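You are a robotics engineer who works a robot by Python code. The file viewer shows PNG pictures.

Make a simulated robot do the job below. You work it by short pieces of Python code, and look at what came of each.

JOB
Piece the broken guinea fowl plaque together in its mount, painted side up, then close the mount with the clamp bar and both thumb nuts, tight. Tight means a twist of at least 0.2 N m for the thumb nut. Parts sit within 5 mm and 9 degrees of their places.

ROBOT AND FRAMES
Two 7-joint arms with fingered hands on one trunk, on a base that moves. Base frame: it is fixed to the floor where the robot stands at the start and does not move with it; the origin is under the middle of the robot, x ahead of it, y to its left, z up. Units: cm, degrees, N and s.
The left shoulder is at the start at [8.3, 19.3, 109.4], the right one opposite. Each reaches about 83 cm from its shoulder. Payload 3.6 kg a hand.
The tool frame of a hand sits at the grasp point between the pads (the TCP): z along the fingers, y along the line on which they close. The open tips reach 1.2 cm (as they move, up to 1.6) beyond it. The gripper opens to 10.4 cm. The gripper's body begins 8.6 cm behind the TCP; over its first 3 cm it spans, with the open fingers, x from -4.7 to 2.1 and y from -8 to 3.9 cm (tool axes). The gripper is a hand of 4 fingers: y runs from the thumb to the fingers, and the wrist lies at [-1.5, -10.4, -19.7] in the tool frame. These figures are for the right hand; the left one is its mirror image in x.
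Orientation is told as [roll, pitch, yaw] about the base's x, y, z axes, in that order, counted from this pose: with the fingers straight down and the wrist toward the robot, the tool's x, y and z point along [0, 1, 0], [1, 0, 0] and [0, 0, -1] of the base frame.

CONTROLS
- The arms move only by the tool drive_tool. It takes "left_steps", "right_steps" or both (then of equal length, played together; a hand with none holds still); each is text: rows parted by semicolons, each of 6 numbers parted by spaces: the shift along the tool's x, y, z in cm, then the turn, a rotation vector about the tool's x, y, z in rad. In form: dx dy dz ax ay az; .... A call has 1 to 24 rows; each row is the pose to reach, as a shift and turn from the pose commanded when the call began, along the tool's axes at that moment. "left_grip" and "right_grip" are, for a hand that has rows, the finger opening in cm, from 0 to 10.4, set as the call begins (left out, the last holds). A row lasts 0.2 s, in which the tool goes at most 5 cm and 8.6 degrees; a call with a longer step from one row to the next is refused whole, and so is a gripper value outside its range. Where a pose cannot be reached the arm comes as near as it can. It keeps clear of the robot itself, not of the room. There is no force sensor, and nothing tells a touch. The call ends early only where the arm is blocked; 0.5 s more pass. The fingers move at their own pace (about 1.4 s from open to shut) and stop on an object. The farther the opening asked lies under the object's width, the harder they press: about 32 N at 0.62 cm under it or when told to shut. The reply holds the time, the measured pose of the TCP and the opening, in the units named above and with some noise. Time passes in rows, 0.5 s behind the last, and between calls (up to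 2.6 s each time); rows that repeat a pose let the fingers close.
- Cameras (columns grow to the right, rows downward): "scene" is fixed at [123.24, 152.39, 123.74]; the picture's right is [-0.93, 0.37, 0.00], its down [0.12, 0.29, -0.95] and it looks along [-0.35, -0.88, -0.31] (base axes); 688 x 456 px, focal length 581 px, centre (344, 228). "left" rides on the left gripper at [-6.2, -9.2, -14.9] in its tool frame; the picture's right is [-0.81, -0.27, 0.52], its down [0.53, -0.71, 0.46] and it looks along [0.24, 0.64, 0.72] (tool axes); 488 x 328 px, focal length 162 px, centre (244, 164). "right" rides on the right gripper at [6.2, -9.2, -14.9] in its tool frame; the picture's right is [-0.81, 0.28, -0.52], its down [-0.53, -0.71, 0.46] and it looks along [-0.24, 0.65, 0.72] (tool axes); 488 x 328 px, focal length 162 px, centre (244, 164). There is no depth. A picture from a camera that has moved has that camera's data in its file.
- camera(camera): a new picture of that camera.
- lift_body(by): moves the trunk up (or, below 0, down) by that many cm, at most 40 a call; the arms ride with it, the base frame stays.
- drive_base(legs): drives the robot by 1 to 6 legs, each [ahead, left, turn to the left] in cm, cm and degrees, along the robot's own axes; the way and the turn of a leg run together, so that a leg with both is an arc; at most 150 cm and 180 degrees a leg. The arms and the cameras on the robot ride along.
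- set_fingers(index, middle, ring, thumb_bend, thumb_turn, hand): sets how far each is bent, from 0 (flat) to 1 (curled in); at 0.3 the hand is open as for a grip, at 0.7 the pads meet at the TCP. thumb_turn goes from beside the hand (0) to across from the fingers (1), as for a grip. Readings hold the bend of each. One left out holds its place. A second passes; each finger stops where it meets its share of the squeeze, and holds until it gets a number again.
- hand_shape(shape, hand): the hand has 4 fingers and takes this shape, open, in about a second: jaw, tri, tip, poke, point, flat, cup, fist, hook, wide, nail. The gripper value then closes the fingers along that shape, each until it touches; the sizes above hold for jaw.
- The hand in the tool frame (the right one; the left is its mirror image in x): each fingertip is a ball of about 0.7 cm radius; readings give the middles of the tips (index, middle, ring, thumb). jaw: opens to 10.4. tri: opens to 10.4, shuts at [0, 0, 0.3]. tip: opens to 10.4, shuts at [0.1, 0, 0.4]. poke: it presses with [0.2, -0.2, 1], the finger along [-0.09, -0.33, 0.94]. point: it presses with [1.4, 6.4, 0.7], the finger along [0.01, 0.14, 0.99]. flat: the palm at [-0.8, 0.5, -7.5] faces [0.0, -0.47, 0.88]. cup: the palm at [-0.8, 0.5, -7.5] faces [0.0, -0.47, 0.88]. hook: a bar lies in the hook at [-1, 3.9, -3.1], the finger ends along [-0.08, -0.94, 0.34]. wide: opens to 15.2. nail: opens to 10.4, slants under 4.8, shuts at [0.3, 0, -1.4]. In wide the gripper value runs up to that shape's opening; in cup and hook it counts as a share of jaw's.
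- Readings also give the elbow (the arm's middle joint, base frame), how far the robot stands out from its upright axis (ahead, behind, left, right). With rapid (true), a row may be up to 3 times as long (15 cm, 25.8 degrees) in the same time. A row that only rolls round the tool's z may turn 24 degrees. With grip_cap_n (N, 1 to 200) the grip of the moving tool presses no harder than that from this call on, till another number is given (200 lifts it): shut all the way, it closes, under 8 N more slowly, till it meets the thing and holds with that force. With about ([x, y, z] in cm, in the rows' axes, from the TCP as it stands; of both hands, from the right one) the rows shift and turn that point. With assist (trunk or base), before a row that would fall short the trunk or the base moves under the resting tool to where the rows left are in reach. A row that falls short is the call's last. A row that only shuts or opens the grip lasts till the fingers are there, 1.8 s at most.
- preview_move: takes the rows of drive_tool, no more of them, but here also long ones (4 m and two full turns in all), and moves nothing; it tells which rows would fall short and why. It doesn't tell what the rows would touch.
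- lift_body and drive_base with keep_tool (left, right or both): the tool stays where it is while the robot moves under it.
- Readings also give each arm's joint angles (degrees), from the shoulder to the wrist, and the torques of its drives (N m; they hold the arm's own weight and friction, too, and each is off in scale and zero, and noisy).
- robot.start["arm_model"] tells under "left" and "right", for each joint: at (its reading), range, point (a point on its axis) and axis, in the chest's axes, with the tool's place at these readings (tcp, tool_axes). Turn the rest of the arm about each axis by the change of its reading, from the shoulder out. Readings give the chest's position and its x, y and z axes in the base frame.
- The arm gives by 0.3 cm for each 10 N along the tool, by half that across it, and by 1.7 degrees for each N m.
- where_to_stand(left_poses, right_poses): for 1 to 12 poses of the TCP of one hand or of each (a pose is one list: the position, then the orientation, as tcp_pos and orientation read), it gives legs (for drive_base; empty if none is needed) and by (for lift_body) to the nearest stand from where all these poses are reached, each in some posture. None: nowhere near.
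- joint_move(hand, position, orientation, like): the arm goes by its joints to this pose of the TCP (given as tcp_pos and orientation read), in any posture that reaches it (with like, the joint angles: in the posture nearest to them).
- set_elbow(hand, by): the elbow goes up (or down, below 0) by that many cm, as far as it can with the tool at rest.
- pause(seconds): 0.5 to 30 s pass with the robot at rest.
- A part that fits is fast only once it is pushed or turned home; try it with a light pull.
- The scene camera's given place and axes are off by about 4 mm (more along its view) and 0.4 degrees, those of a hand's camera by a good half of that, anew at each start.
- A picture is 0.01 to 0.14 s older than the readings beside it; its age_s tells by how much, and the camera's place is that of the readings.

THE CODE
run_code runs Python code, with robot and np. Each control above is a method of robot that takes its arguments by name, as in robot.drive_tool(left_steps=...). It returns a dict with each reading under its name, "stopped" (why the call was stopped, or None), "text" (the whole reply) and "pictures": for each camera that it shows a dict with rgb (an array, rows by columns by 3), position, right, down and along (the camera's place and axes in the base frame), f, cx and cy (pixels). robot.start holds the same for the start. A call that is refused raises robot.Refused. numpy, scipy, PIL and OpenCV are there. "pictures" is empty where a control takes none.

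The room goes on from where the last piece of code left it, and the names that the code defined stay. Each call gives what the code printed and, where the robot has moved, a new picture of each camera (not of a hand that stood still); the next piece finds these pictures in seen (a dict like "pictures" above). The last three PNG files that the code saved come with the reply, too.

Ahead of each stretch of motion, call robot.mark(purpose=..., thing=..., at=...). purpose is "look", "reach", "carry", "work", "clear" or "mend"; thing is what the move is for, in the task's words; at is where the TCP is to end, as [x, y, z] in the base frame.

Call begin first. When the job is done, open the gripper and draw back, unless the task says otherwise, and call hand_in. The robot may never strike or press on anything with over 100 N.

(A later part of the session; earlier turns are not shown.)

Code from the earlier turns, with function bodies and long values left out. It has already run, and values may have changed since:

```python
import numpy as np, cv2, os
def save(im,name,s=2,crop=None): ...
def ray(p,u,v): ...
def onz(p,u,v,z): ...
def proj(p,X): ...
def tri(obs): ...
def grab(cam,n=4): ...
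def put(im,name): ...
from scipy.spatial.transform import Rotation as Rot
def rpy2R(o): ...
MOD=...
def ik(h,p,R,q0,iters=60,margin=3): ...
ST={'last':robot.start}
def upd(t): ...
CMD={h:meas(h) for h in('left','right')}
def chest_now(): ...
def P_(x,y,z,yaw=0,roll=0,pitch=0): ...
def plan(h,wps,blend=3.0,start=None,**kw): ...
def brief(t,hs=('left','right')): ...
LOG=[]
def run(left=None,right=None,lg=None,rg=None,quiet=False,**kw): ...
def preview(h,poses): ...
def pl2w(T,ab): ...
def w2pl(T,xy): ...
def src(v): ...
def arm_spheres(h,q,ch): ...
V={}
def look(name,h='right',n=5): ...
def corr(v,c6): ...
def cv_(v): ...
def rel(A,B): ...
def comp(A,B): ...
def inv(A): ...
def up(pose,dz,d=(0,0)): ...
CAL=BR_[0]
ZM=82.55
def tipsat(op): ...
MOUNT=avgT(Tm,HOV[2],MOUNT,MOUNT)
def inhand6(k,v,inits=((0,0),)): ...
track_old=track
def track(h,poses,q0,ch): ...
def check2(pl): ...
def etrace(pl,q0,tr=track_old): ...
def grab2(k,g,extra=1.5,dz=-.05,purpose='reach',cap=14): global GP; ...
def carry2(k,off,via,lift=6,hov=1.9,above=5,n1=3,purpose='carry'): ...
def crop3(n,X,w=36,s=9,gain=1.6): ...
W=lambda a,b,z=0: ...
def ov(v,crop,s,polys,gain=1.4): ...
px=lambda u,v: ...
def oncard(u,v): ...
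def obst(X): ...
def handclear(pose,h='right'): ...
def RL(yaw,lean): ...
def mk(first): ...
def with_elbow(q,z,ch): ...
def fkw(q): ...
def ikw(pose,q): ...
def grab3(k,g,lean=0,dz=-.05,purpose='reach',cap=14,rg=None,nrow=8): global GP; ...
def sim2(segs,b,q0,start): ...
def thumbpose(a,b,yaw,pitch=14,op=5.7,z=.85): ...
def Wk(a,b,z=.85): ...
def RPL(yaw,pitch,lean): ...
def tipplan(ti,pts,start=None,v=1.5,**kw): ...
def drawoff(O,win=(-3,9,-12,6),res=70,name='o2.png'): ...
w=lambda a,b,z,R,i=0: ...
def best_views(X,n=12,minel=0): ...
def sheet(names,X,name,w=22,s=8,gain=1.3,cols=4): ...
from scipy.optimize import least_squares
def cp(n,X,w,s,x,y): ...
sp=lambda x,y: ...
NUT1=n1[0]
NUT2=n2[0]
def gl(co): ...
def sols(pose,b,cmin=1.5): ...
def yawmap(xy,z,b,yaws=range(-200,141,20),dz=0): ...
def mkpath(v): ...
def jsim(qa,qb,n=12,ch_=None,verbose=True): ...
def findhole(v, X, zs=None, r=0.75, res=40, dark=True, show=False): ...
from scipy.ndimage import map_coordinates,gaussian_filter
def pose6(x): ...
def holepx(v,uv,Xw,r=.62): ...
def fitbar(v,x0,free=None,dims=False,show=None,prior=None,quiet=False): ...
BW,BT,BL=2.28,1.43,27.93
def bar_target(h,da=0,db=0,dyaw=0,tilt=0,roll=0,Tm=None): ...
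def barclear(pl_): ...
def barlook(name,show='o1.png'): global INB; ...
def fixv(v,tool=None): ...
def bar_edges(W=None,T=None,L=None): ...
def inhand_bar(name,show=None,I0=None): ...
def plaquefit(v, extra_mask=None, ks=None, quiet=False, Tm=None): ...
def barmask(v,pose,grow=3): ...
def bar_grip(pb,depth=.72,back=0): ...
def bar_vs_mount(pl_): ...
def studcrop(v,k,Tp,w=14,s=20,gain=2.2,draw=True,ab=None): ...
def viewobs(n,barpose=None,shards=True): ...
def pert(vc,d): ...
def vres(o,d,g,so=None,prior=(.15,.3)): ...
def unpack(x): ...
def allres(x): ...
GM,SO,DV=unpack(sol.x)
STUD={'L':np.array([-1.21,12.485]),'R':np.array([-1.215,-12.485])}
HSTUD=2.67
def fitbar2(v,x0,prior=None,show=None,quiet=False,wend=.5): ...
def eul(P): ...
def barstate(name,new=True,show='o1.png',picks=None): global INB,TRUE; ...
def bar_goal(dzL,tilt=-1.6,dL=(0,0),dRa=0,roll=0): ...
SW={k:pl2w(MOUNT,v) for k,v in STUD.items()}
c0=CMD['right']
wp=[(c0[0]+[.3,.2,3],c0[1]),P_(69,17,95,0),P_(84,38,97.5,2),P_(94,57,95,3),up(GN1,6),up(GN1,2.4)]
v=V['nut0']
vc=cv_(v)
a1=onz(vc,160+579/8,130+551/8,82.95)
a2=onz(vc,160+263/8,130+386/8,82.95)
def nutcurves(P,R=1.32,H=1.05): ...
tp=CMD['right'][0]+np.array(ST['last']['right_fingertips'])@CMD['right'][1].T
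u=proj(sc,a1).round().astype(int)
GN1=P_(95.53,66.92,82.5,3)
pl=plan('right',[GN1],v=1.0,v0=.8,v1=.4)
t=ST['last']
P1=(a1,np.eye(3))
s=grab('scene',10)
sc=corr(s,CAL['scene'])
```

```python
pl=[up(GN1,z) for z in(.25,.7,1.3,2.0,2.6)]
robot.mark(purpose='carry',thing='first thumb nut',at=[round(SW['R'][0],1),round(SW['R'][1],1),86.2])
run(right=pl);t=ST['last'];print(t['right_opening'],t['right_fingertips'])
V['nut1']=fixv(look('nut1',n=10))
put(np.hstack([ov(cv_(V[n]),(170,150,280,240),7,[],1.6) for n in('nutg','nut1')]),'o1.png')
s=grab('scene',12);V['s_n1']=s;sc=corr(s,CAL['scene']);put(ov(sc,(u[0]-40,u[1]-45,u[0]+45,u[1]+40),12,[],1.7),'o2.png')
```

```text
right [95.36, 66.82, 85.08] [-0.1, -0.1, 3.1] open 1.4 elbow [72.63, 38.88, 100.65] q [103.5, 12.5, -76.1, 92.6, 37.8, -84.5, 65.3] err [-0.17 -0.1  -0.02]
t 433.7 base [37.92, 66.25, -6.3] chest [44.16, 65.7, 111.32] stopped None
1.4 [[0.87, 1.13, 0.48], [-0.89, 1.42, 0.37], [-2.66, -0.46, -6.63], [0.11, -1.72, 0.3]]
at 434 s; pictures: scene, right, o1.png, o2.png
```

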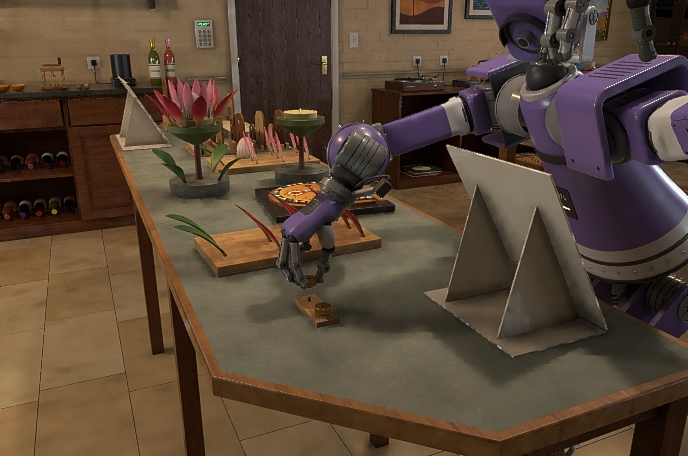

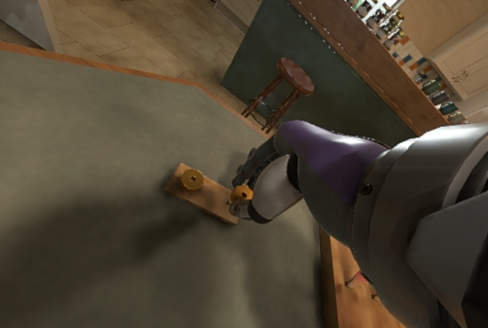

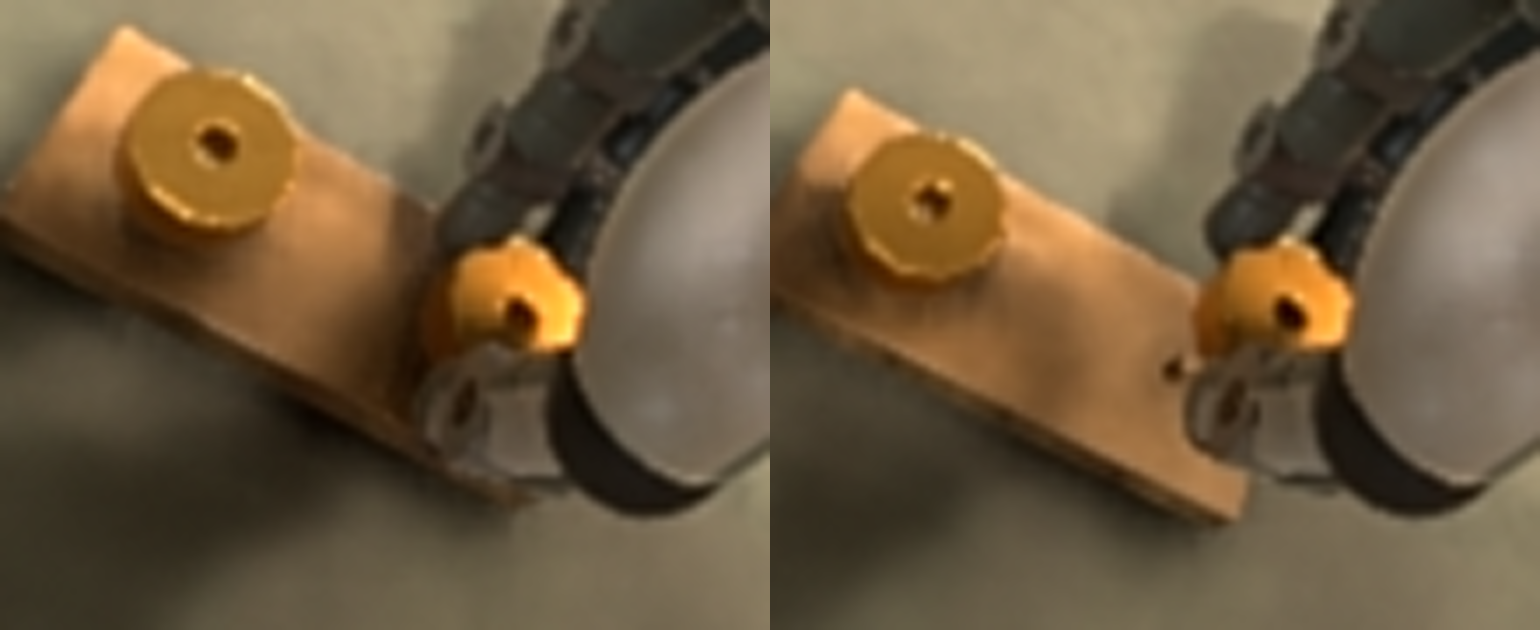

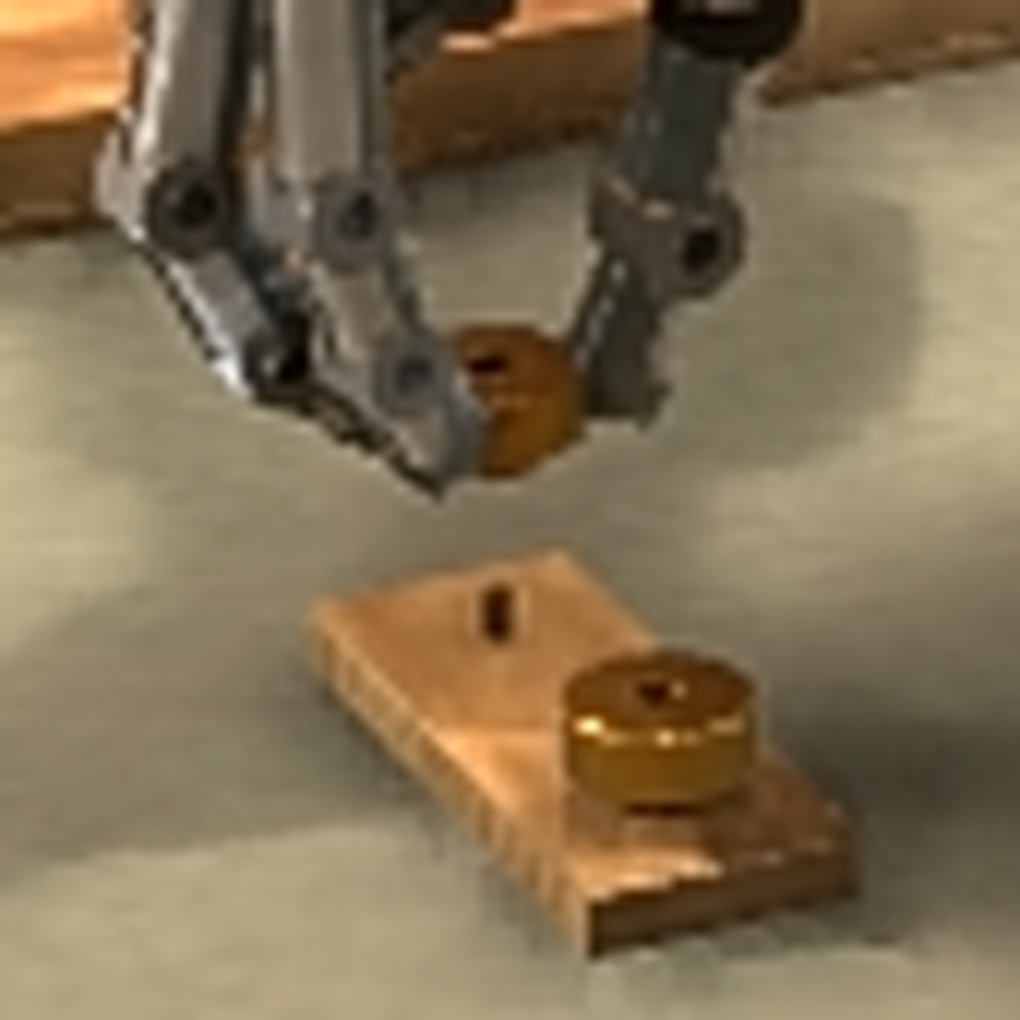

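```python
def darkc(v,uv,r=2.2):
    im=src(v)[...,0].astype(float);c=np.array(uv,float)
    for it in range(6):
        g=np.arange(-r,r+.01,.1);X,Y=np.meshgrid(c[0]+g,c[1]+g);F=map_coordinates(im,[Y-.5,X-.5],order=3);m=np.hypot(X-c[0],Y-c[1])<r
        lo=F[m].min();hi=np.percentile(F[m],80);w_=np.clip((lo+.6*(hi-lo)-F),0,None)*m;c=np.array([(w_*X).sum(),(w_*Y).sum()])/w_.sum()
    return c
vh=cv_(V['nut1']);sc=corr(V['s_n1'],CAL['scene'])
hh=darkc(V['nut1'],(170+520/7,150+312/7),3);h2h=darkc(V['nut1'],(170+162/7,150+202/7),3);hs=darkc(V['s_n1'],(u[0]-40+485/12,u[1]-45+365/12));h2s=darkc(V['s_n1'],(u[0]-40+655/12,u[1]-45+692/12))
X2=onz(vh,*h2h,82.95);ds=proj(sc,X2)-h2s;print('nut2',X2,'scene offset px',ds)
XN,e=tri([(vh,*hh),(sc,*(hs+ds))]);print(XN,e,'in tool',rel(CMD['right'],(XN,np.eye(3)))[0])
sc2=dict(sc);sc2['cx']=sc['cx']-ds[0];sc2['cy']=sc['cy']-ds[1]
def nutcurves(P,R=1.33,H=1.05):
    p,Rm=P;ring=lambda r,z:[p+Rm@np.array([r*np.cos(t_),r*np.sin(t_),z]) for t_ in np.arange(0,6.28,.2)]
    return [ring(R,0),ring(.32,0),ring(R,-H),ring(.7,-1.7)]
def gam(v,g=.7,k=1.5): 
    q=dict(v);q['f32']=(255*np.clip(src(v)/255*k,0,1)**g).astype(np.float32);return q
us=proj(sc2,XN).round().astype(int);u2=proj(sc2,X2).round().astype(int)
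A_=[ov(gam(sc2),(us[0]-13,us[1]-8,us[0]+13,us[1]+16),22,c_,1) for c_ in([],nutcurves((XN,np.eye(3))))];B_=[ov(gam(sc2),(u2[0]-13,u2[1]-8,u2[0]+13,u2[1]+16),22,c_,1) for c_ in([],nutcurves((X2,np.eye(3))))]
put(np.vstack([np.hstack(A_),np.hstack(B_)]),'o1.png')
vp=cv_(V['nutpre']);Xp=onz(vp,*darkc(V['nutpre'],(200+393/9,150+385/9),3),82.95);print(rel(V['nutpre']['tool'],(Xp,np.eye(3)))[0])
put(np.vstack([np.hstack([ov(gam(w_,.8,1.2),(225,177,259,211),17,c_,1) for c_ in([],nutcurves((X_,np.eye(3)))[:3])]) for w_,X_ in((vh,XN),(vp,Xp))]),'o2.png')
```

```text
nut2 [95.01 72.39 82.95] scene offset px [-0.78  0.2 ]
[95.35 66.71 85.49] [array([ 0.3, -0.1]), array([0.2, 0.1])] in tool [-0.2  -0.19 -0.39]
[ 0.01 -0.13 -0.45]
at 434 s; pictures: o1.png, o2.png
```

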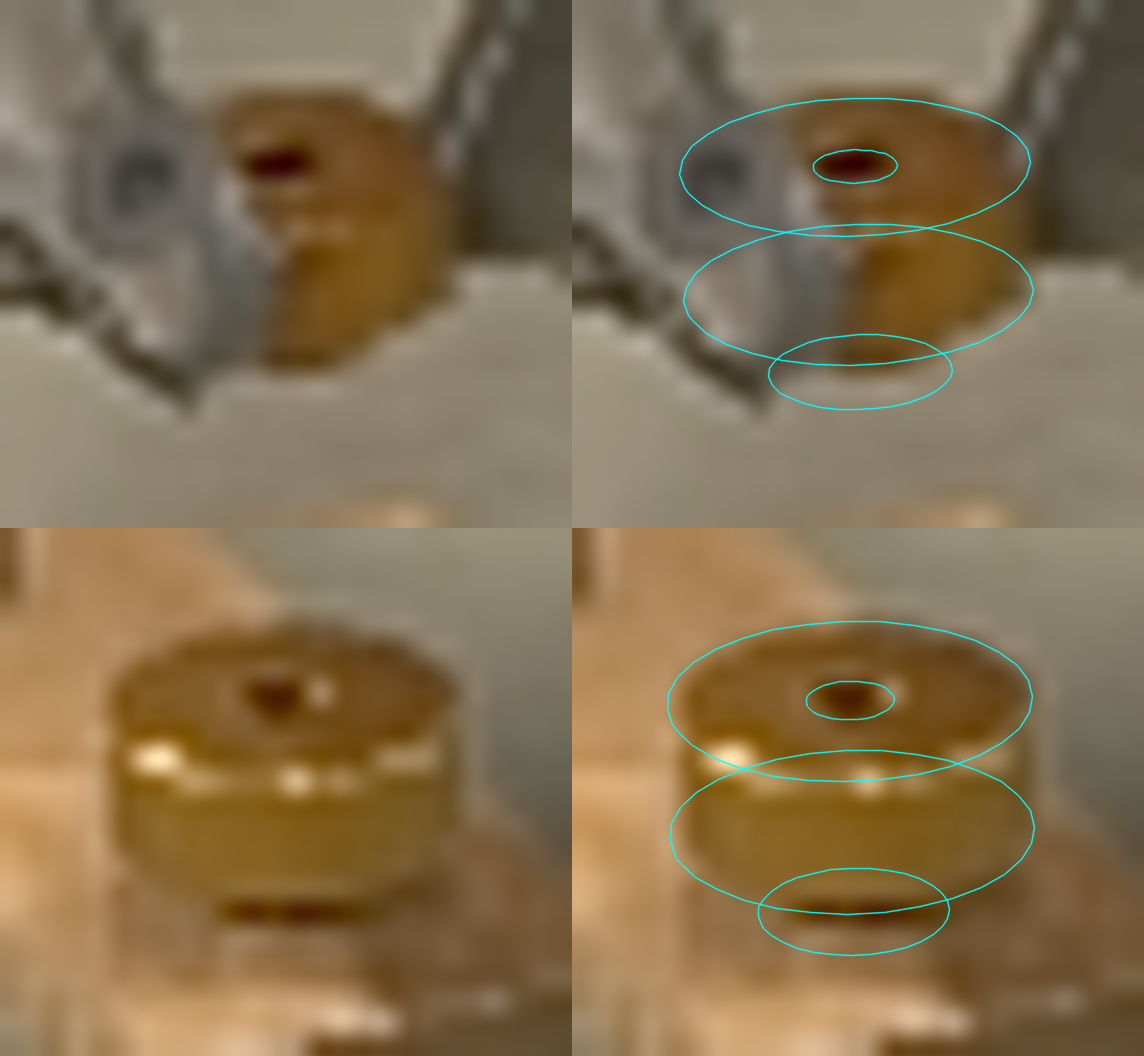

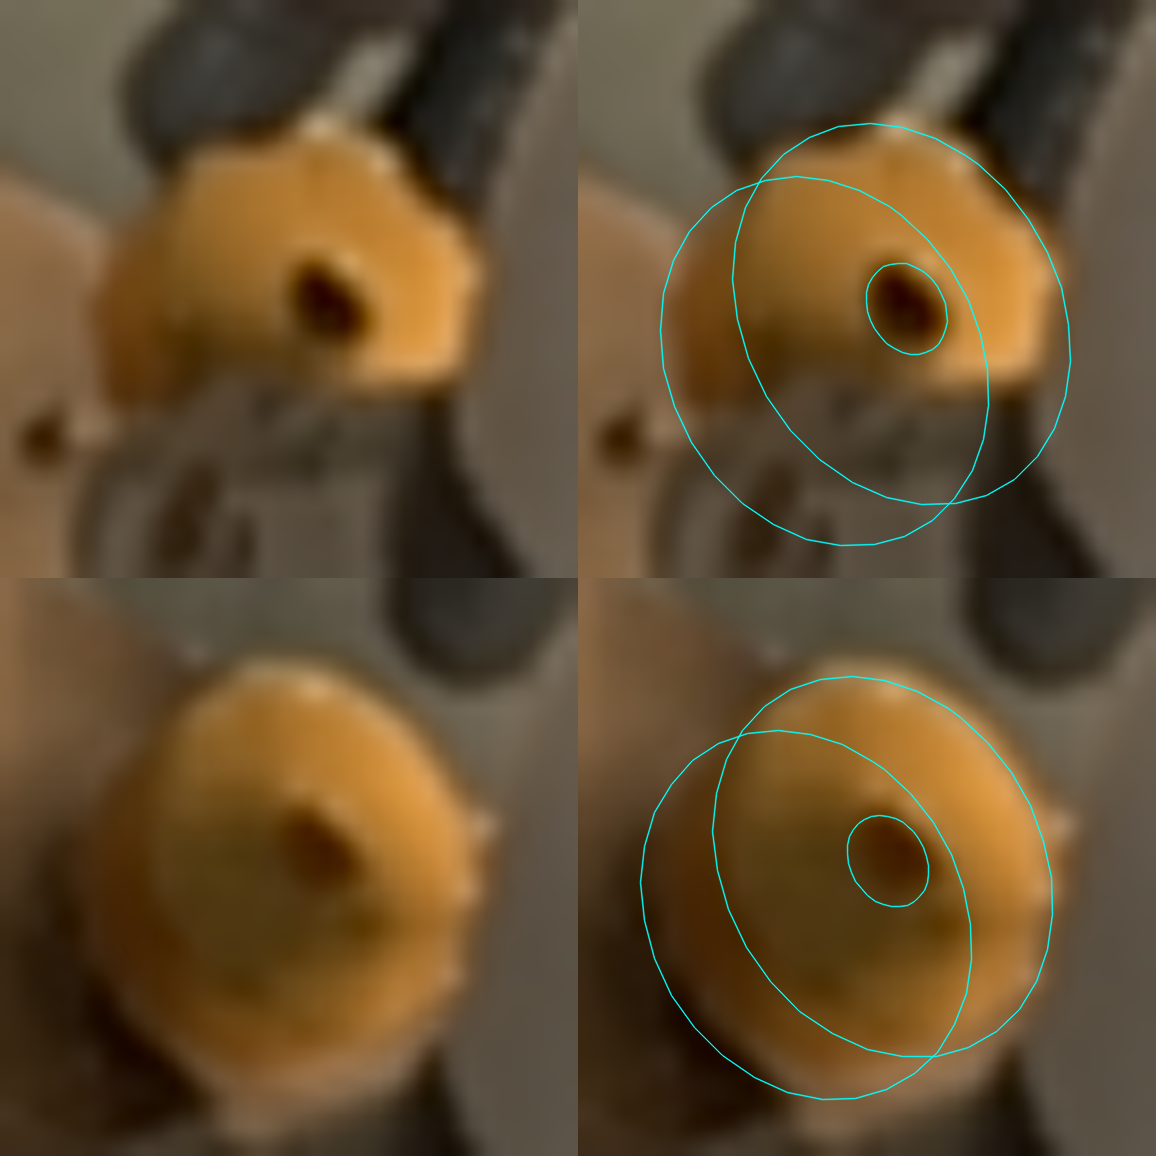

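```python
NI=np.array([-.19,-.17,-.41]);NH=1.52
def nutpose(k,ztop,yaw,ni=None,d=(0,0),R=None):
    R=rpy2R([0,0,yaw]) if R is None else R;return (np.r_[pl2w(MOUNT,STUD[k]+np.array(d)),ZM+ztop]-R@(NI if ni is None else ni),R)
qn=ST['last']['right_joint angles'];ch=chest_now();c0=CMD['right']
for y0 in(20,35):
    HN=nutpose('R',HSTUD+NH+.9,y0)
    wp=[(c0[0]+[0,-.5,4],c0[1]),P_(93,56,96,5),P_(83,34,97,10),P_(66,6,93.5,y0-5),up(HN,2),HN]
    pl=plan('right',wp,blend=4,v=4.0,v0=.8,v1=.5,acc=1.0);print(y0,len(pl),check2(pl));etrace(pl,qn)
    Q,E=track_old('right',pl,qn,ch);st=[nutpose('R',3.5,y) for y in range(y0,-170,-10)];Q2,E2=track_old('right',st,Q[-1],ch)
    for y,q,e in list(zip(range(y0,-170,-10),Q2,E2))[::2]:
        S,el=arm_spheres('right',q,ch);print('    yaw',y,q.round(),el.round(),{k:round(float((d-S[:,3]).min()),1) for k,d in obst(S[:,:3]).items() if k in'A'},round(e,2))
```

```text
ikerr 0.02 {'table': 7.2, 'mount': 4.5, 'A': 5.5, 'B': 20.1, 'petals': 5.8, 'card': 7.9} [108. 104. -90.  57. 139. -73. -84.] min|q6| 60.0
ikerr 0.01 {'table': 7.2, 'mount': 4.5, 'A': 5.5, 'B': 20.1, 'petals': 5.8, 'card': 7.9} [104. 104. -89.  57. 140. -72. -85.] min|q6| 53.0
20 26 5.5
   0 [96. 67. 86.] [105.  13. -75.  93.  39. -86.  65.] [ 73.  39. 101.] (6.3, 'petals', 2) 0.0
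   3 [94. 61. 93.] [109.  23. -69. 103.  48. -90.  60.] [ 72.  33. 104.] (9.7, 'petals', 4) 0.0
   6 [90. 50. 96.] [108.  42. -61. 116.  58. -90.  52.] [ 66.  25. 106.] (14.1, 'petals', 2) 0.0
   9 [85. 39. 97.] [103.  65. -54. 123.  70. -81.  38.] [ 55.  18. 107.] (15.9, 'mount', 4) 0.0
   12 [80. 29. 96.] [ 96.  89. -51. 122.  85. -65.  18.] [ 43.  15. 111.] (17.0, 'card', 7) 0.0
   15 [74. 19. 95.] [ 93. 107. -59. 114. 106. -53. -13.] [ 35.  17. 115.] (17.0, 'card', 7) 0.0
   18 [68.  9. 94.] [ 98. 113. -70.  97. 123. -57. -44.] [ 32.  18. 115.] (17.0, 'card', 7) 0.0
   21 [62.  0. 91.] [102. 110. -80.  73. 133. -68. -70.] [ 33.  17. 113.] (17.0, 'card', 7) 0.0
   24 [59. -4. 88.] [104. 104. -87.  57. 139. -73. -84.] [ 35.  16. 112.] (16.1, 'A', 0) 0.0
   25 [59. -4. 87.] [104. 104. -89.  57. 140. -72. -85.] [ 36.  16. 112.] (15.9, 'A', 0) 0.0
    yaw 20 [105. 103. -92.  56. 143. -70. -87.] [ 36.  16. 111.] {'A': 6.2} 0.0
    yaw 0 [101. 111. -91.  71. 140. -52. -66.] [ 32.  17. 113.] {'A': 5.8} 0.0
    yaw -20 [ 90. 116. -87.  84. 133. -34. -40.] [ 31.  18. 116.] {'A': 5.7} 0.01
    yaw -40 [ 64. 121. -77.  93. 123. -15.  -4.] [ 34.  19. 122.] {'A': 5.4} 0.0
    yaw -60 [ 22. 131. -63.  99. 131.   5.  28.] [ 46.  21. 128.] {'A': 5.4} 0.0
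    yaw -80 [  0. 141. -58. 101. 151.   8.  41.] [ 54.  23. 128.] {'A': 5.5} 0.01
    yaw -100 [-11. 146. -56.  98. 163.  -2.  55.] [ 59.  25. 127.] {'A': 5.9} 0.55
    yaw -120 [-16. 146. -54.  90. 163. -20.  74.] [ 61.  25. 125.] {'A': 6.6} 1.54
    yaw -140 [-18. 146. -48.  84. 151. -37. 103.] [ 62.  25. 124.] {'A': 5.9} 0.0
    yaw -160 [-23. 143. -46.  72. 160. -55. 112.] [ 62.  24. 122.] {'A': 2.1} 0.0
ikerr 0.01 {'table': 7.2, 'mount': 4.5, 'A': 5.9, 'B': 20.5, 'petals': 5.8, 'card': 7.9} [108.  96. -89.  43. 138. -87. -99.] min|q6| 61.0
ikerr 0.02 {'table': 7.2, 'mount': 4.5, 'A': 5.9, 'B': 20.5, 'petals': 5.8, 'card': 7.9} [  98.   97.  -82.   43.  141.  -86. -100.] min|q6| 56.0
35 26 5.8
   0 [96. 67. 86.] [105.  13. -75.  93.  39. -86.  65.] [ 73.  39. 101.] (6.3, 'petals', 2) 0.0
   3 [94. 61. 93.] [109.  23. -69. 103.  48. -90.  60.] [ 72.  33. 104.] (9.7, 'petals', 4) 0.0
   6 [90. 50. 96.] [108.  42. -61. 116.  58. -90.  52.] [ 66.  25. 106.] (14.1, 'petals', 2) 0.0
   9 [85. 39. 97.] [103.  65. -54. 123.  70. -81.  38.] [ 55.  18. 107.] (16.0, 'mount', 4) 0.0
   12 [80. 29. 96.] [ 96.  89. -51. 121.  88. -64.  14.] [ 43.  15. 111.] (17.0, 'card', 7) 0.0
   15 [74. 19. 95.] [ 93. 106. -59. 110. 113. -56. -25.] [ 36.  16. 114.] (17.0, 'card', 7) 0.0
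   18 [68.  9. 94.] [ 97. 109. -68.  90. 129. -66. -60.] [ 34.  17. 114.] (17.0, 'card', 7) 0.0
   21 [62.  0. 91.] [ 98. 104. -75.  63. 136. -80. -85.] [ 36.  16. 113.] (15.8, 'A', 0) 0.0
   24 [59. -4. 88.] [ 98.  97. -80.  43. 140. -87. -99.] [ 39.  15. 111.] (13.6, 'A', 0) 0.0
   25 [59. -4. 87.] [  98.   97.  -82.   43.  141.  -86. -100.] [ 40.  15. 111.] (13.2, 'A', 0) 0.0
    yaw 35 [  97.   96.  -85.   42.  144.  -84. -102.] [ 40.  15. 111.] {'A': 6.1} 0.0
    yaw 15 [ 95. 106. -88.  60. 148. -64. -84.] [ 35.  16. 113.] {'A': 6.1} 0.0
    yaw -5 [ 90. 113. -87.  75. 146. -45. -64.] [ 32.  18. 115.] {'A': 5.8} 0.0
    yaw -25 [ 77. 118. -83.  86. 141. -26. -39.] [ 32.  19. 119.] {'A': 5.7} 0.01
    yaw -45 [ 48. 123. -72.  95. 140.  -7.  -8.] [ 37.  19. 125.] {'A': 5.4} 0.02
    yaw -65 [ 18. 132. -62. 100. 154.   6.  12.] [ 47.  21. 128.] {'A': 5.4} 0.01
    yaw -85 [ -3. 142. -58. 101. 163.   6.  36.] [ 56.  24. 128.] {'A': 5.6} 0.01
    yaw -105 [-12. 146. -56.  96. 163.  -6.  60.] [ 60.  25. 127.] {'A': 6.0} 0.94
    yaw -125 [-17. 146. -53.  87. 163. -24.  79.] [ 61.  25. 125.] {'A': 7.0} 1.55
    yaw -145 [-18. 145. -47.  81. 152. -42. 107.] [ 61.  24. 124.] {'A': 5.0} 0.0
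    yaw -165 [-24. 141. -44.  69. 161. -59. 115.] [ 61.  23. 121.] {'A': 1.2} 0.0
at 434 s; pictures: none, as the robot has not moved
```

```python
def strokesim(k,y0,y1,qs,ez,ch_,tr=track_old,ni=None,show=True,cyc=1):
    p=nutpose(k,3.5,y0,ni);q,e=ik('right',ch_[1].T@(p[0]-ch_[0]),ch_[1].T@p[1],np.array(qs,float),margin=2)
    if ez: q=with_elbow(q,ez,ch_)
    ys=list(np.arange(y0,y1-.1,-5.));ys=(ys+ys[::-1][1:])*cyc;Q,E=tr('right',[nutpose(k,3.5,y,ni) for y in ys],q,ch_);m=MOD['right']['rng'];el=np.array([arm_spheres('right',x,ch_)[1] for x in Q])
    oc=min(min(float((d-S[:,3]).min()) for n_,d in obst(S[:,:3]).items() if n_ not in('table','mount')) for S in[arm_spheres('right',x,ch_)[0] for x in Q[::2]])
    n=len(ys)//cyc//2
    print('%s %d..%d ez %s: err %.2f min|q6| %d marg %s maxstep %d clear %.1f elz %d..%d'%(k,y0,y1,ez,E.max(),np.abs(Q[:,5]).min(),np.minimum(Q-m[:,0],m[:,1]-Q).min(0).round().astype(int).tolist(),np.abs(np.diff(Q,axis=0)).max(),oc,el[:,2].min(),el[:,2].max()),Q[0].round().astype(int).tolist(),Q[n].round().astype(int).tolist(),Q[-1].round().astype(int).tolist())
    return Q
for ez in(111,108,105,102,99):
    for tr in(track_old,track): strokesim('R',25,-150,[105,103,-92,56,143,-70,-87],ez,ch,tr)
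```

```text
R 25..-150 ez 111: err 1.55 min|q6| 1 marg [46, 1, 55, 43, 1, 38, 58] maxstep 21 clear 5.0 elz 111..128 [105, 101, -92, 52, 143, -75, -92] [-20, 144, -46, 79, 154, -46, 109] [-6, 116, -57, 52, 45, 77, 53]
R 25..-150 ez 111: err 0.01 min|q6| 31 marg [61, 28, 53, 43, 21, 11, 44] maxstep 12 clear 5.0 elz 110..115 [105, 101, -92, 52, 143, -75, -92] [109, 93, -87, 79, 64, -104, 128] [106, 101, -92, 52, 142, -75, -92]
R 25..-150 ez 108: err 0.01 min|q6| 40 marg [31, 28, 37, 43, 35, 11, 44] maxstep 10 clear 5.0 elz 107..112 [139, 102, -110, 52, 127, -80, -86] [115, 93, -92, 79, 63, -104, 128] [136, 102, -109, 52, 129, -80, -87]
R 25..-150 ez 108: err 0.02 min|q6| 31 marg [42, 28, 43, 43, 22, 11, 44] maxstep 12 clear 5.0 elz 109..115 [128, 102, -104, 52, 133, -78, -88] [109, 93, -87, 79, 64, -104, 128] [106, 101, -92, 52, 142, -75, -92]
R 25..-150 ez 105: err 0.01 min|q6| 59 marg [6, 24, 17, 43, 50, 9, 45] maxstep 7 clear 5.0 elz 102..108 [164, 105, -120, 52, 113, -87, -83] [156, 94, -130, 79, 60, -106, 127] [162, 105, -120, 52, 114, -86, -83]
R 25..-150 ez 105: err 0.02 min|q6| 31 marg [17, 28, 30, 43, 22, 11, 44] maxstep 12 clear 5.0 elz 106..115 [153, 104, -117, 52, 119, -84, -84] [109, 93, -87, 79, 64, -104, 128] [106, 101, -92, 52, 142, -75, -92]
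R 25..-150 ez 102: err 0.01 min|q6| 63 marg [1, 23, 9, 43, 53, 8, 46] maxstep 7 clear 5.0 elz 101..108 [169, 106, -122, 52, 109, -88, -82] [166, 94, -138, 79, 59, -107, 126] [167, 106, -121, 52, 111, -88, -82]
R 25..-150 ez 102: err 0.01 min|q6| 31 marg [12, 28, 29, 43, 22, 11, 44] maxstep 12 clear 5.0 elz 106..115 [158, 104, -118, 52, 116, -85, -84] [109, 93, -87, 79, 64, -104, 128] [106, 101, -92, 52, 142, -75, -92]
R 25..-150 ez 99: err 0.01 min|q6| 63 marg [1, 23, 9, 43, 53, 8, 46] maxstep 7 clear 5.0 elz 101..108 [169, 106, -122, 52, 109, -88, -82] [166, 94, -138, 79, 59, -107, 126] [167, 106, -121, 52, 111, -88, -82]
R 25..-150 ez 99: err 0.01 min|q6| 31 marg [12, 28, 29, 43, 22, 11, 44] maxstep 12 clear 5.0 elz 106..115 [158, 104, -118, 52, 116, -85, -84] [109, 93, -87, 79, 64, -104, 128] [106, 101, -92, 52, 142, -75, -92]
at 434 s; pictures: none, as the robot has not moved
```

```python
HN=nutpose('R',HSTUD+NH+1.0,25)
wp=[(c0[0]+[0,-.5,4],c0[1]),P_(93,56,95.5,5),P_(83,34,96.5,10),P_(66,6,93,20),up(HN,2),HN]
pl=plan('right',wp,blend=4,v=4.2,v0=.8,v1=.6,acc=1.1);print(len(pl),check2(pl),preview('right',pl).split('\n')[0])
robot.mark(purpose='carry',thing='first thumb nut',at=nutpose('R',HSTUD+NH-.2,25)[0].round(1).tolist())
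run(right=pl);print(ST['last']['right_fingertips'])
V['nut2']=fixv(look('nut2',n=12));save(np.clip(src(V['nut2'])*1.5,0,255).astype(np.uint8),'o1.png',6,(110,90,330,260))
```

```text
ikerr 0.01 {'table': 7.2, 'mount': 4.6, 'A': 5.6, 'B': 20.2, 'petals': 5.3, 'card': 7.9} [108. 102. -90.  53. 139. -78. -89.] min|q6| 60.0
ikerr 0.01 {'table': 7.2, 'mount': 4.6, 'A': 5.6, 'B': 20.2, 'petals': 5.3, 'card': 7.9} [102. 102. -87.  53. 141. -77. -90.] min|q6| 53.0
25 5.3 every row is in reach
right [58.5, -3.66, 87.35] [0.2, 0.0, 24.7] open 1.29 elbow [36.34, 15.86, 111.04] q [105.5, 102.7, -88.3, 53.8, 139.6, -76.8, -88.8] err [-0.32  0.13  0.02]
t 439.8 base [37.92, 66.25, -6.3] chest [44.18, 65.69, 111.24] stopped None
[[0.98, 1.0, 0.41], [-0.89, 1.42, 0.37], [-2.66, -0.46, -6.63], [0.11, -1.72, 0.3]]
at 440 s; pictures: scene, right, o1.png
```

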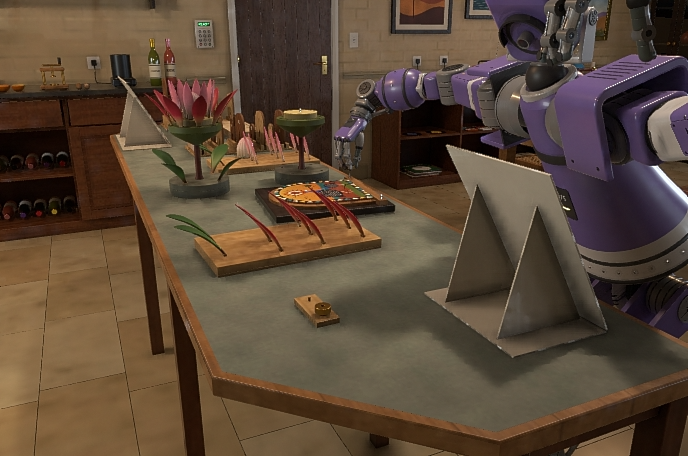

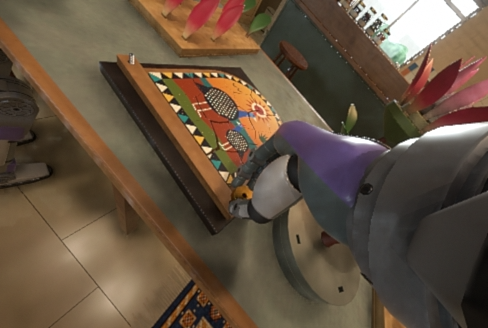

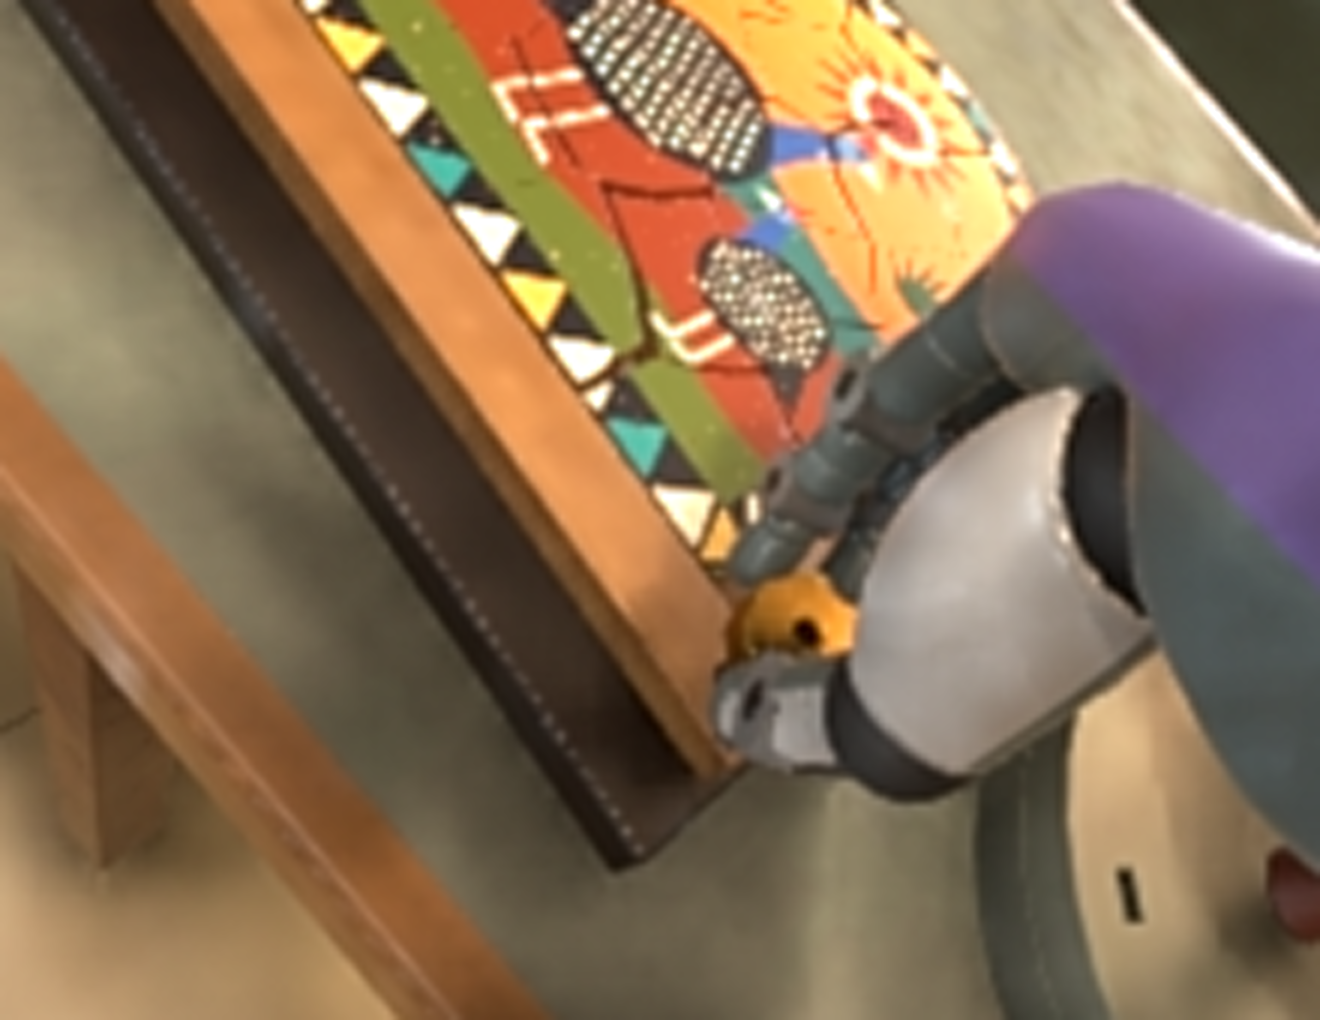

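```python
t=upd(robot.set_elbow(hand='right',by=-4.5));LOG.append(t);brief(t,['right']);print(t['right_fingertips'])
BARW=bar_target(0.03)
def mountstate(name,new=True,quiet=False):
    global TRUE
    if new: V[name]=fixv(look(name,n=12))
    v=V[name];vc=cv_(v);m=barmask(v,BARW,5);cv2.circle(m,(243,195),17,1,-1)
    hm0=globals()['barmask'];globals()['barmask']=lambda *a:m
    try: o=viewobs(name,BARW)
    finally: globals()['barmask']=hm0
    s=least_squares(lambda d:vres(o,d,GM,SO,prior=(.25,.35)),np.zeros(6),loss='soft_l1');d=s.x
    if not quiet: print('cam corr',d.round(2),{k:len(e) for k,e in o['E'].items()},list(o['S']),'rms',np.std(s.fun).round(2))
    c=np.array(vc['position']);dR=Rot.from_rotvec(np.radians(d[3:])).as_matrix();TRUE=(c+d[:3]-dR@c,dR);v['TRUE']=TRUE;v['vt']=pert(vc,d);v['vt']['f32']=src(v);v['vt']['rgb']=v['rgb'];return v
v=mountstate('nut3')
def tipcircle(tp):
    P=np.array(tp)[[0,1,3],:2];A=2*(P[1:]-P[0]);c=np.linalg.solve(A,(P[1:]**2).sum(1)-(P[0]**2).sum());return c.round(2),np.linalg.norm(P[0]-c).round(2)
print(tipcircle(v['tips']))
hh=darkc(v,(244.5,195.5),3);vh=cv_(v);XN=onz(vh,*hh,CMD['right'][0][2]+.41);print(hh,rel(CMD['right'],(XN,np.eye(3)))[0])
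box=lambda P,z:[P[0]+P[1]@np.array([a*BW/2,b*BL/2,z]) for a,b in((1,1),(1,-1),(-1,-1),(-1,1))]
ringw=lambda k,z,r=.3:[np.r_[pl2w(MOUNT,STUD[k]+r*np.array([np.cos(t_),np.sin(t_)])),ZM+z] for t_ in np.arange(0,6.28,.3)]
put(ov(v['vt'],(100,40,290,250),6,[box(BARW,0),box(BARW,-BT),ringw('R',HSTUD),ringw('R',1.46),ringw('L',HSTUD)],1.5),'o1.png')
put(np.vstack([np.hstack([ov(gam(cv_(V[n_]),.8,1.3),(225,177,259,211),15,c_,1) for c_ in([],nutcurves((comp(V[n_]['tool'],(I_,np.eye(3)))[0],np.eye(3)))[:3])]) for n_,I_ in(('nut3',rel(CMD['right'],(XN,np.eye(3)))[0]),('nut1',np.array([-.18,-.21,-.41])))]),'o2.png')
s=grab('scene',12);V['s_n3']=s;sc=corr(s,CAL['scene']);us=proj(sc,XN).round().astype(int);put(ov(gam(sc),(us[0]-22,us[1]-18,us[0]+22,us[1]+24),22,[],1),'o3.png')
```

```text
right [58.45, -3.64, 87.3] [0.2, 0.1, 24.7] open 1.37 elbow [35.97, 16.11, 107.05] q [152.8, 104.6, -113.4, 53.5, 116.8, -85.2, -82.1] err [-0.37  0.15 -0.03]
t 441.5 base [37.92, 66.25, -6.3] chest [44.01, 65.61, 111.94] stopped None
[[0.8, 1.18, 0.38], [-0.85, 1.53, 0.46], [-2.66, -0.46, -6.63], [-0.02, -1.74, 0.26]]
cam corr [-0.29  0.15 -0.09  0.1  -0.03 -0.28] {'ro': 59, 'af': 9, 'bl': 50, 'ab': 54, 'br': 4} ['q', 'c', 'a', 'e', 'g', 'j', 'f', 'l', 'k'] rms 0.35
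(array([-0.33, -0.08]), np.float64(1.69))
[245.03 196.02] [-0.31 -0.26 -0.41]
at 441 s; pictures: scene, o1.png, o2.png, o3.png
```

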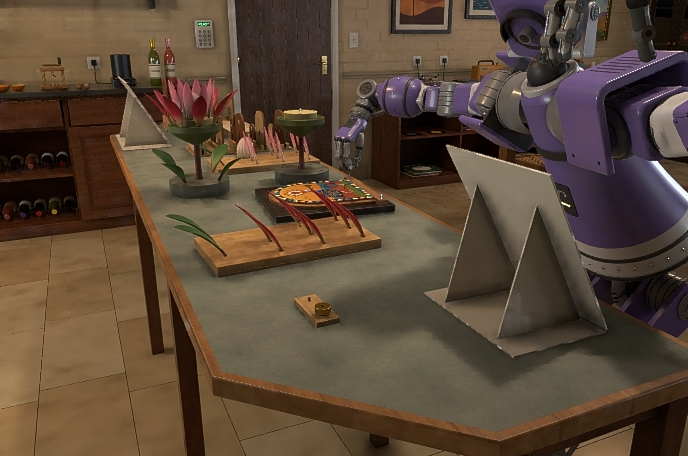

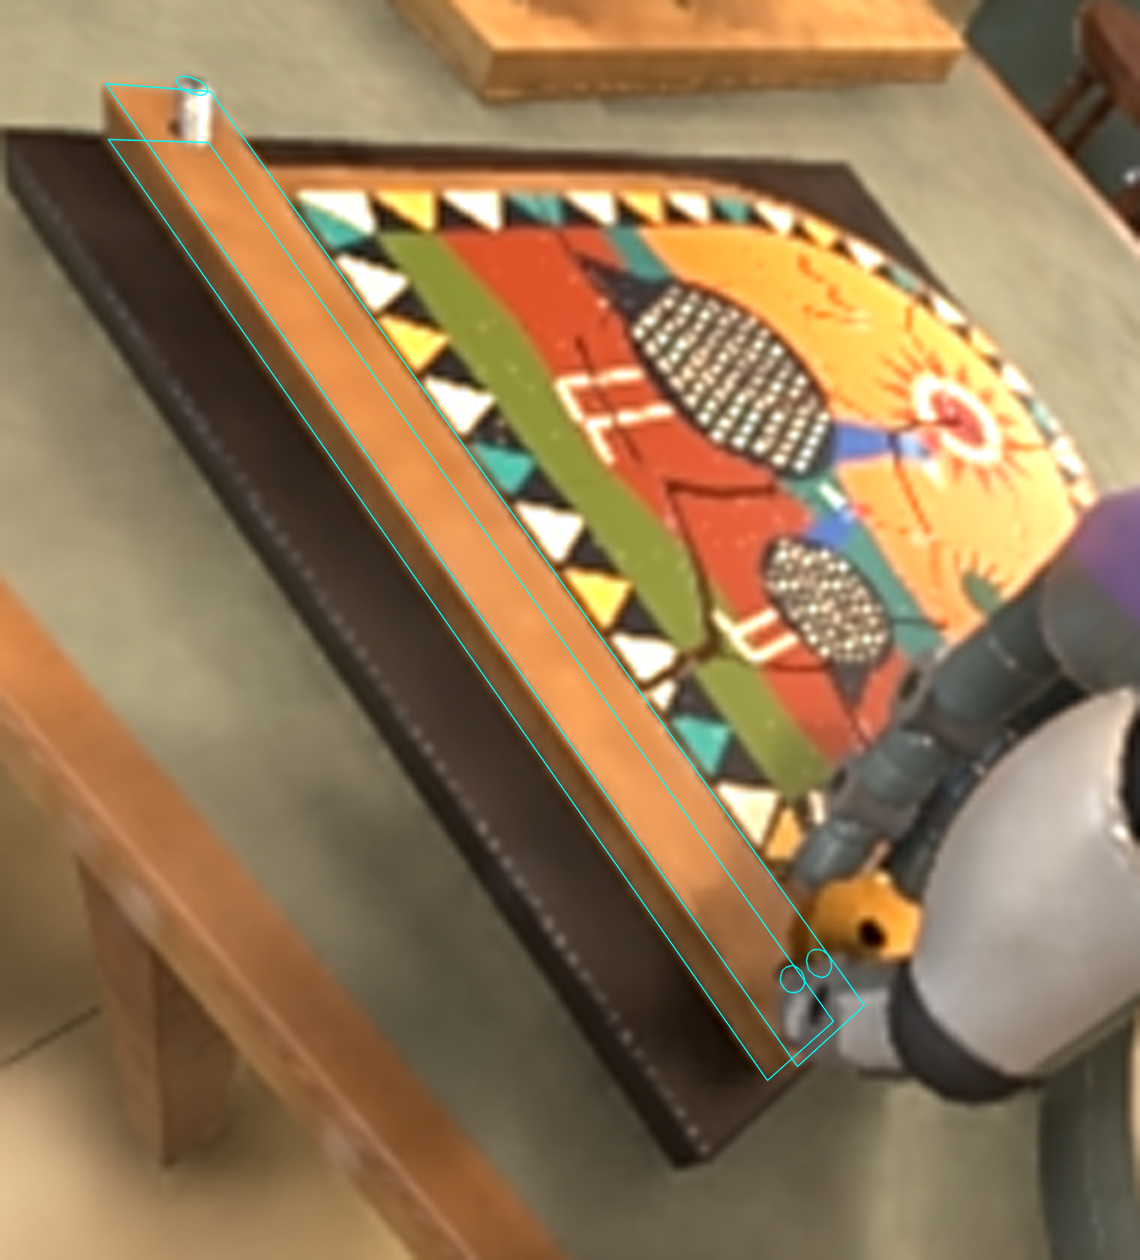

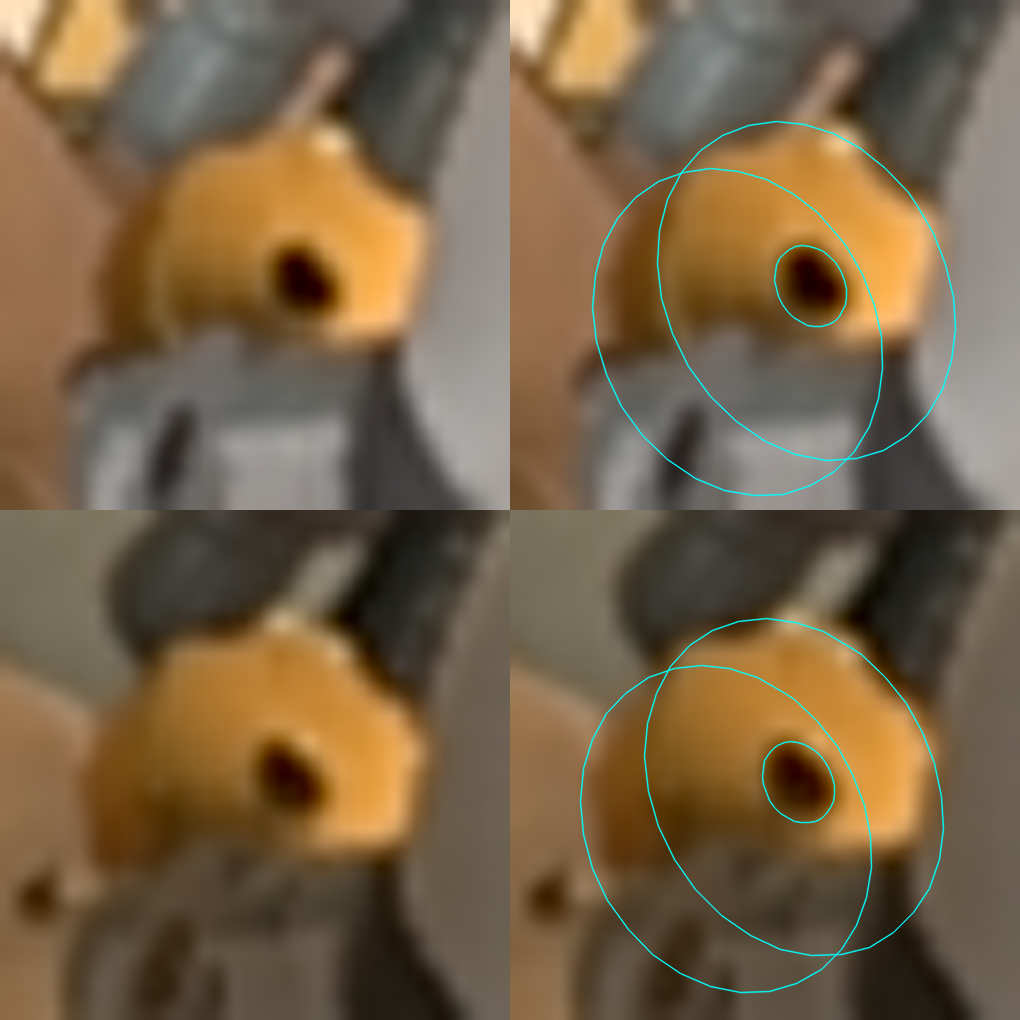

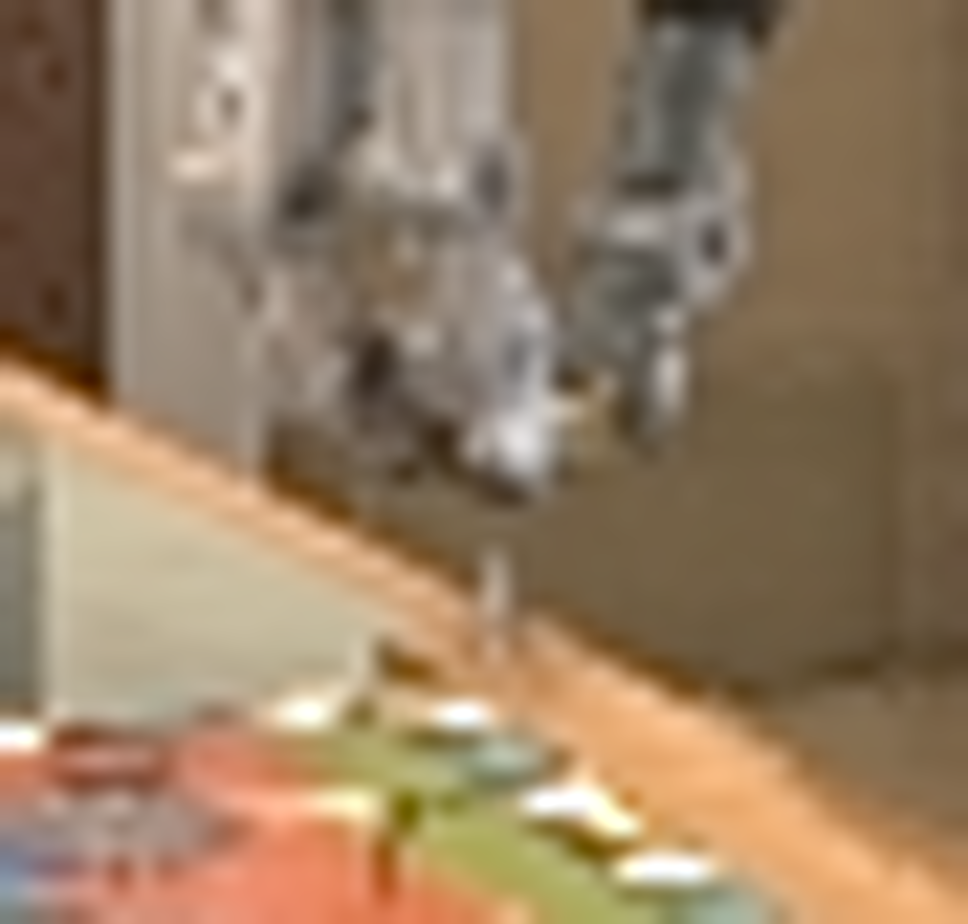

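```python
NI=np.array([-.33,-.21,-.36])
def nutgoal(k,ztop,yaw,d=(0,0)): return comp(inv(TRUE),nutpose(k,ztop,yaw,d=d))
def nutstate(name,k,z0=None,show=True):
    v=mountstate(name);tc=tipcircle(v['tips']);z0=NI[2] if z0 is None else z0
    g=proj(cv_(v),comp(CMD['right'],(NI,np.eye(3)))[0]);hh=darkc(v,g,3);o,d=ray(cv_(v),*hh);o,d=rel(CMD['right'],(o,np.eye(3)))[0],CMD['right'][1].T@d;I=o+d*(z0-o[2])/d[2]
    T=comp(TRUE,CMD['right']);X=T[0]+T[1]@I
    print('hole px',hh.round(2),'in tool',I.round(2),'tips',tc,v['tips'][[0,1,3]].tolist(),'| nut-stud',(w2pl(MOUNT,X[:2])-STUD[k]).round(2),'top z',round(X[2]-ZM,2),'tool tilt',Rot.from_matrix(T[1]@rpy2R([0,0,0]).T).as_euler('xyz',degrees=True).round(1),'tq',ST['last']['right_joint torques'])
    if show: put(np.hstack([ov(gam(v['vt'],.8,1.3),(213,165,273,225),10,c_,1) for c_ in([],nutcurves((X,np.eye(3)))[:3]+[ringw(k,HSTUD),box(BARW,0)])]),'o1.png')
    return I,X
tg=nutgoal('R',HSTUD+NH+.2,25);pl=plan('right',[tg],v=.4,v0=.3,v1=.2)
run(right=pl);I,X=nutstate('nut4','R')
```

```text
right [58.79, -3.6, 86.68] [0.1, 0.1, 25.3] open 1.37 elbow [36.49, 15.84, 107.69] q [150.1, 103.7, -114.9, 52.9, 120.0, -83.2, -83.8] err [-0.3   0.16  0.01]
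t 442.3 base [37.92, 66.25, -6.3] chest [43.98, 65.7, 112.18] stopped None
cam corr [-0.29  0.15  0.01  0.13 -0.03 -0.04] {'ro': 61, 'af': 11, 'bl': 49, 'ab': 54, 'br': 5} ['q', 'c', 'a', 'e', 'g', 'b', 'm', 'p', 'j', 'f', 'l', 'k'] rms 0.39
hole px [245.16 195.94] in tool [-0.35 -0.21 -0.36] tips (array([-0.33, -0.08]), np.float64(1.69)) [[0.8, 1.18, 0.38], [-0.85, 1.53, 0.46], [-0.02, -1.74, 0.26]] | nut-stud [0.01 0.05] top z 4.49 tool tilt [ 0.  -0.  25.2] tq [2.25, -8.18, 6.02, 0.52, 0.66, 0.05, 0.12]
at 442 s; pictures: scene, right, o1.png
```

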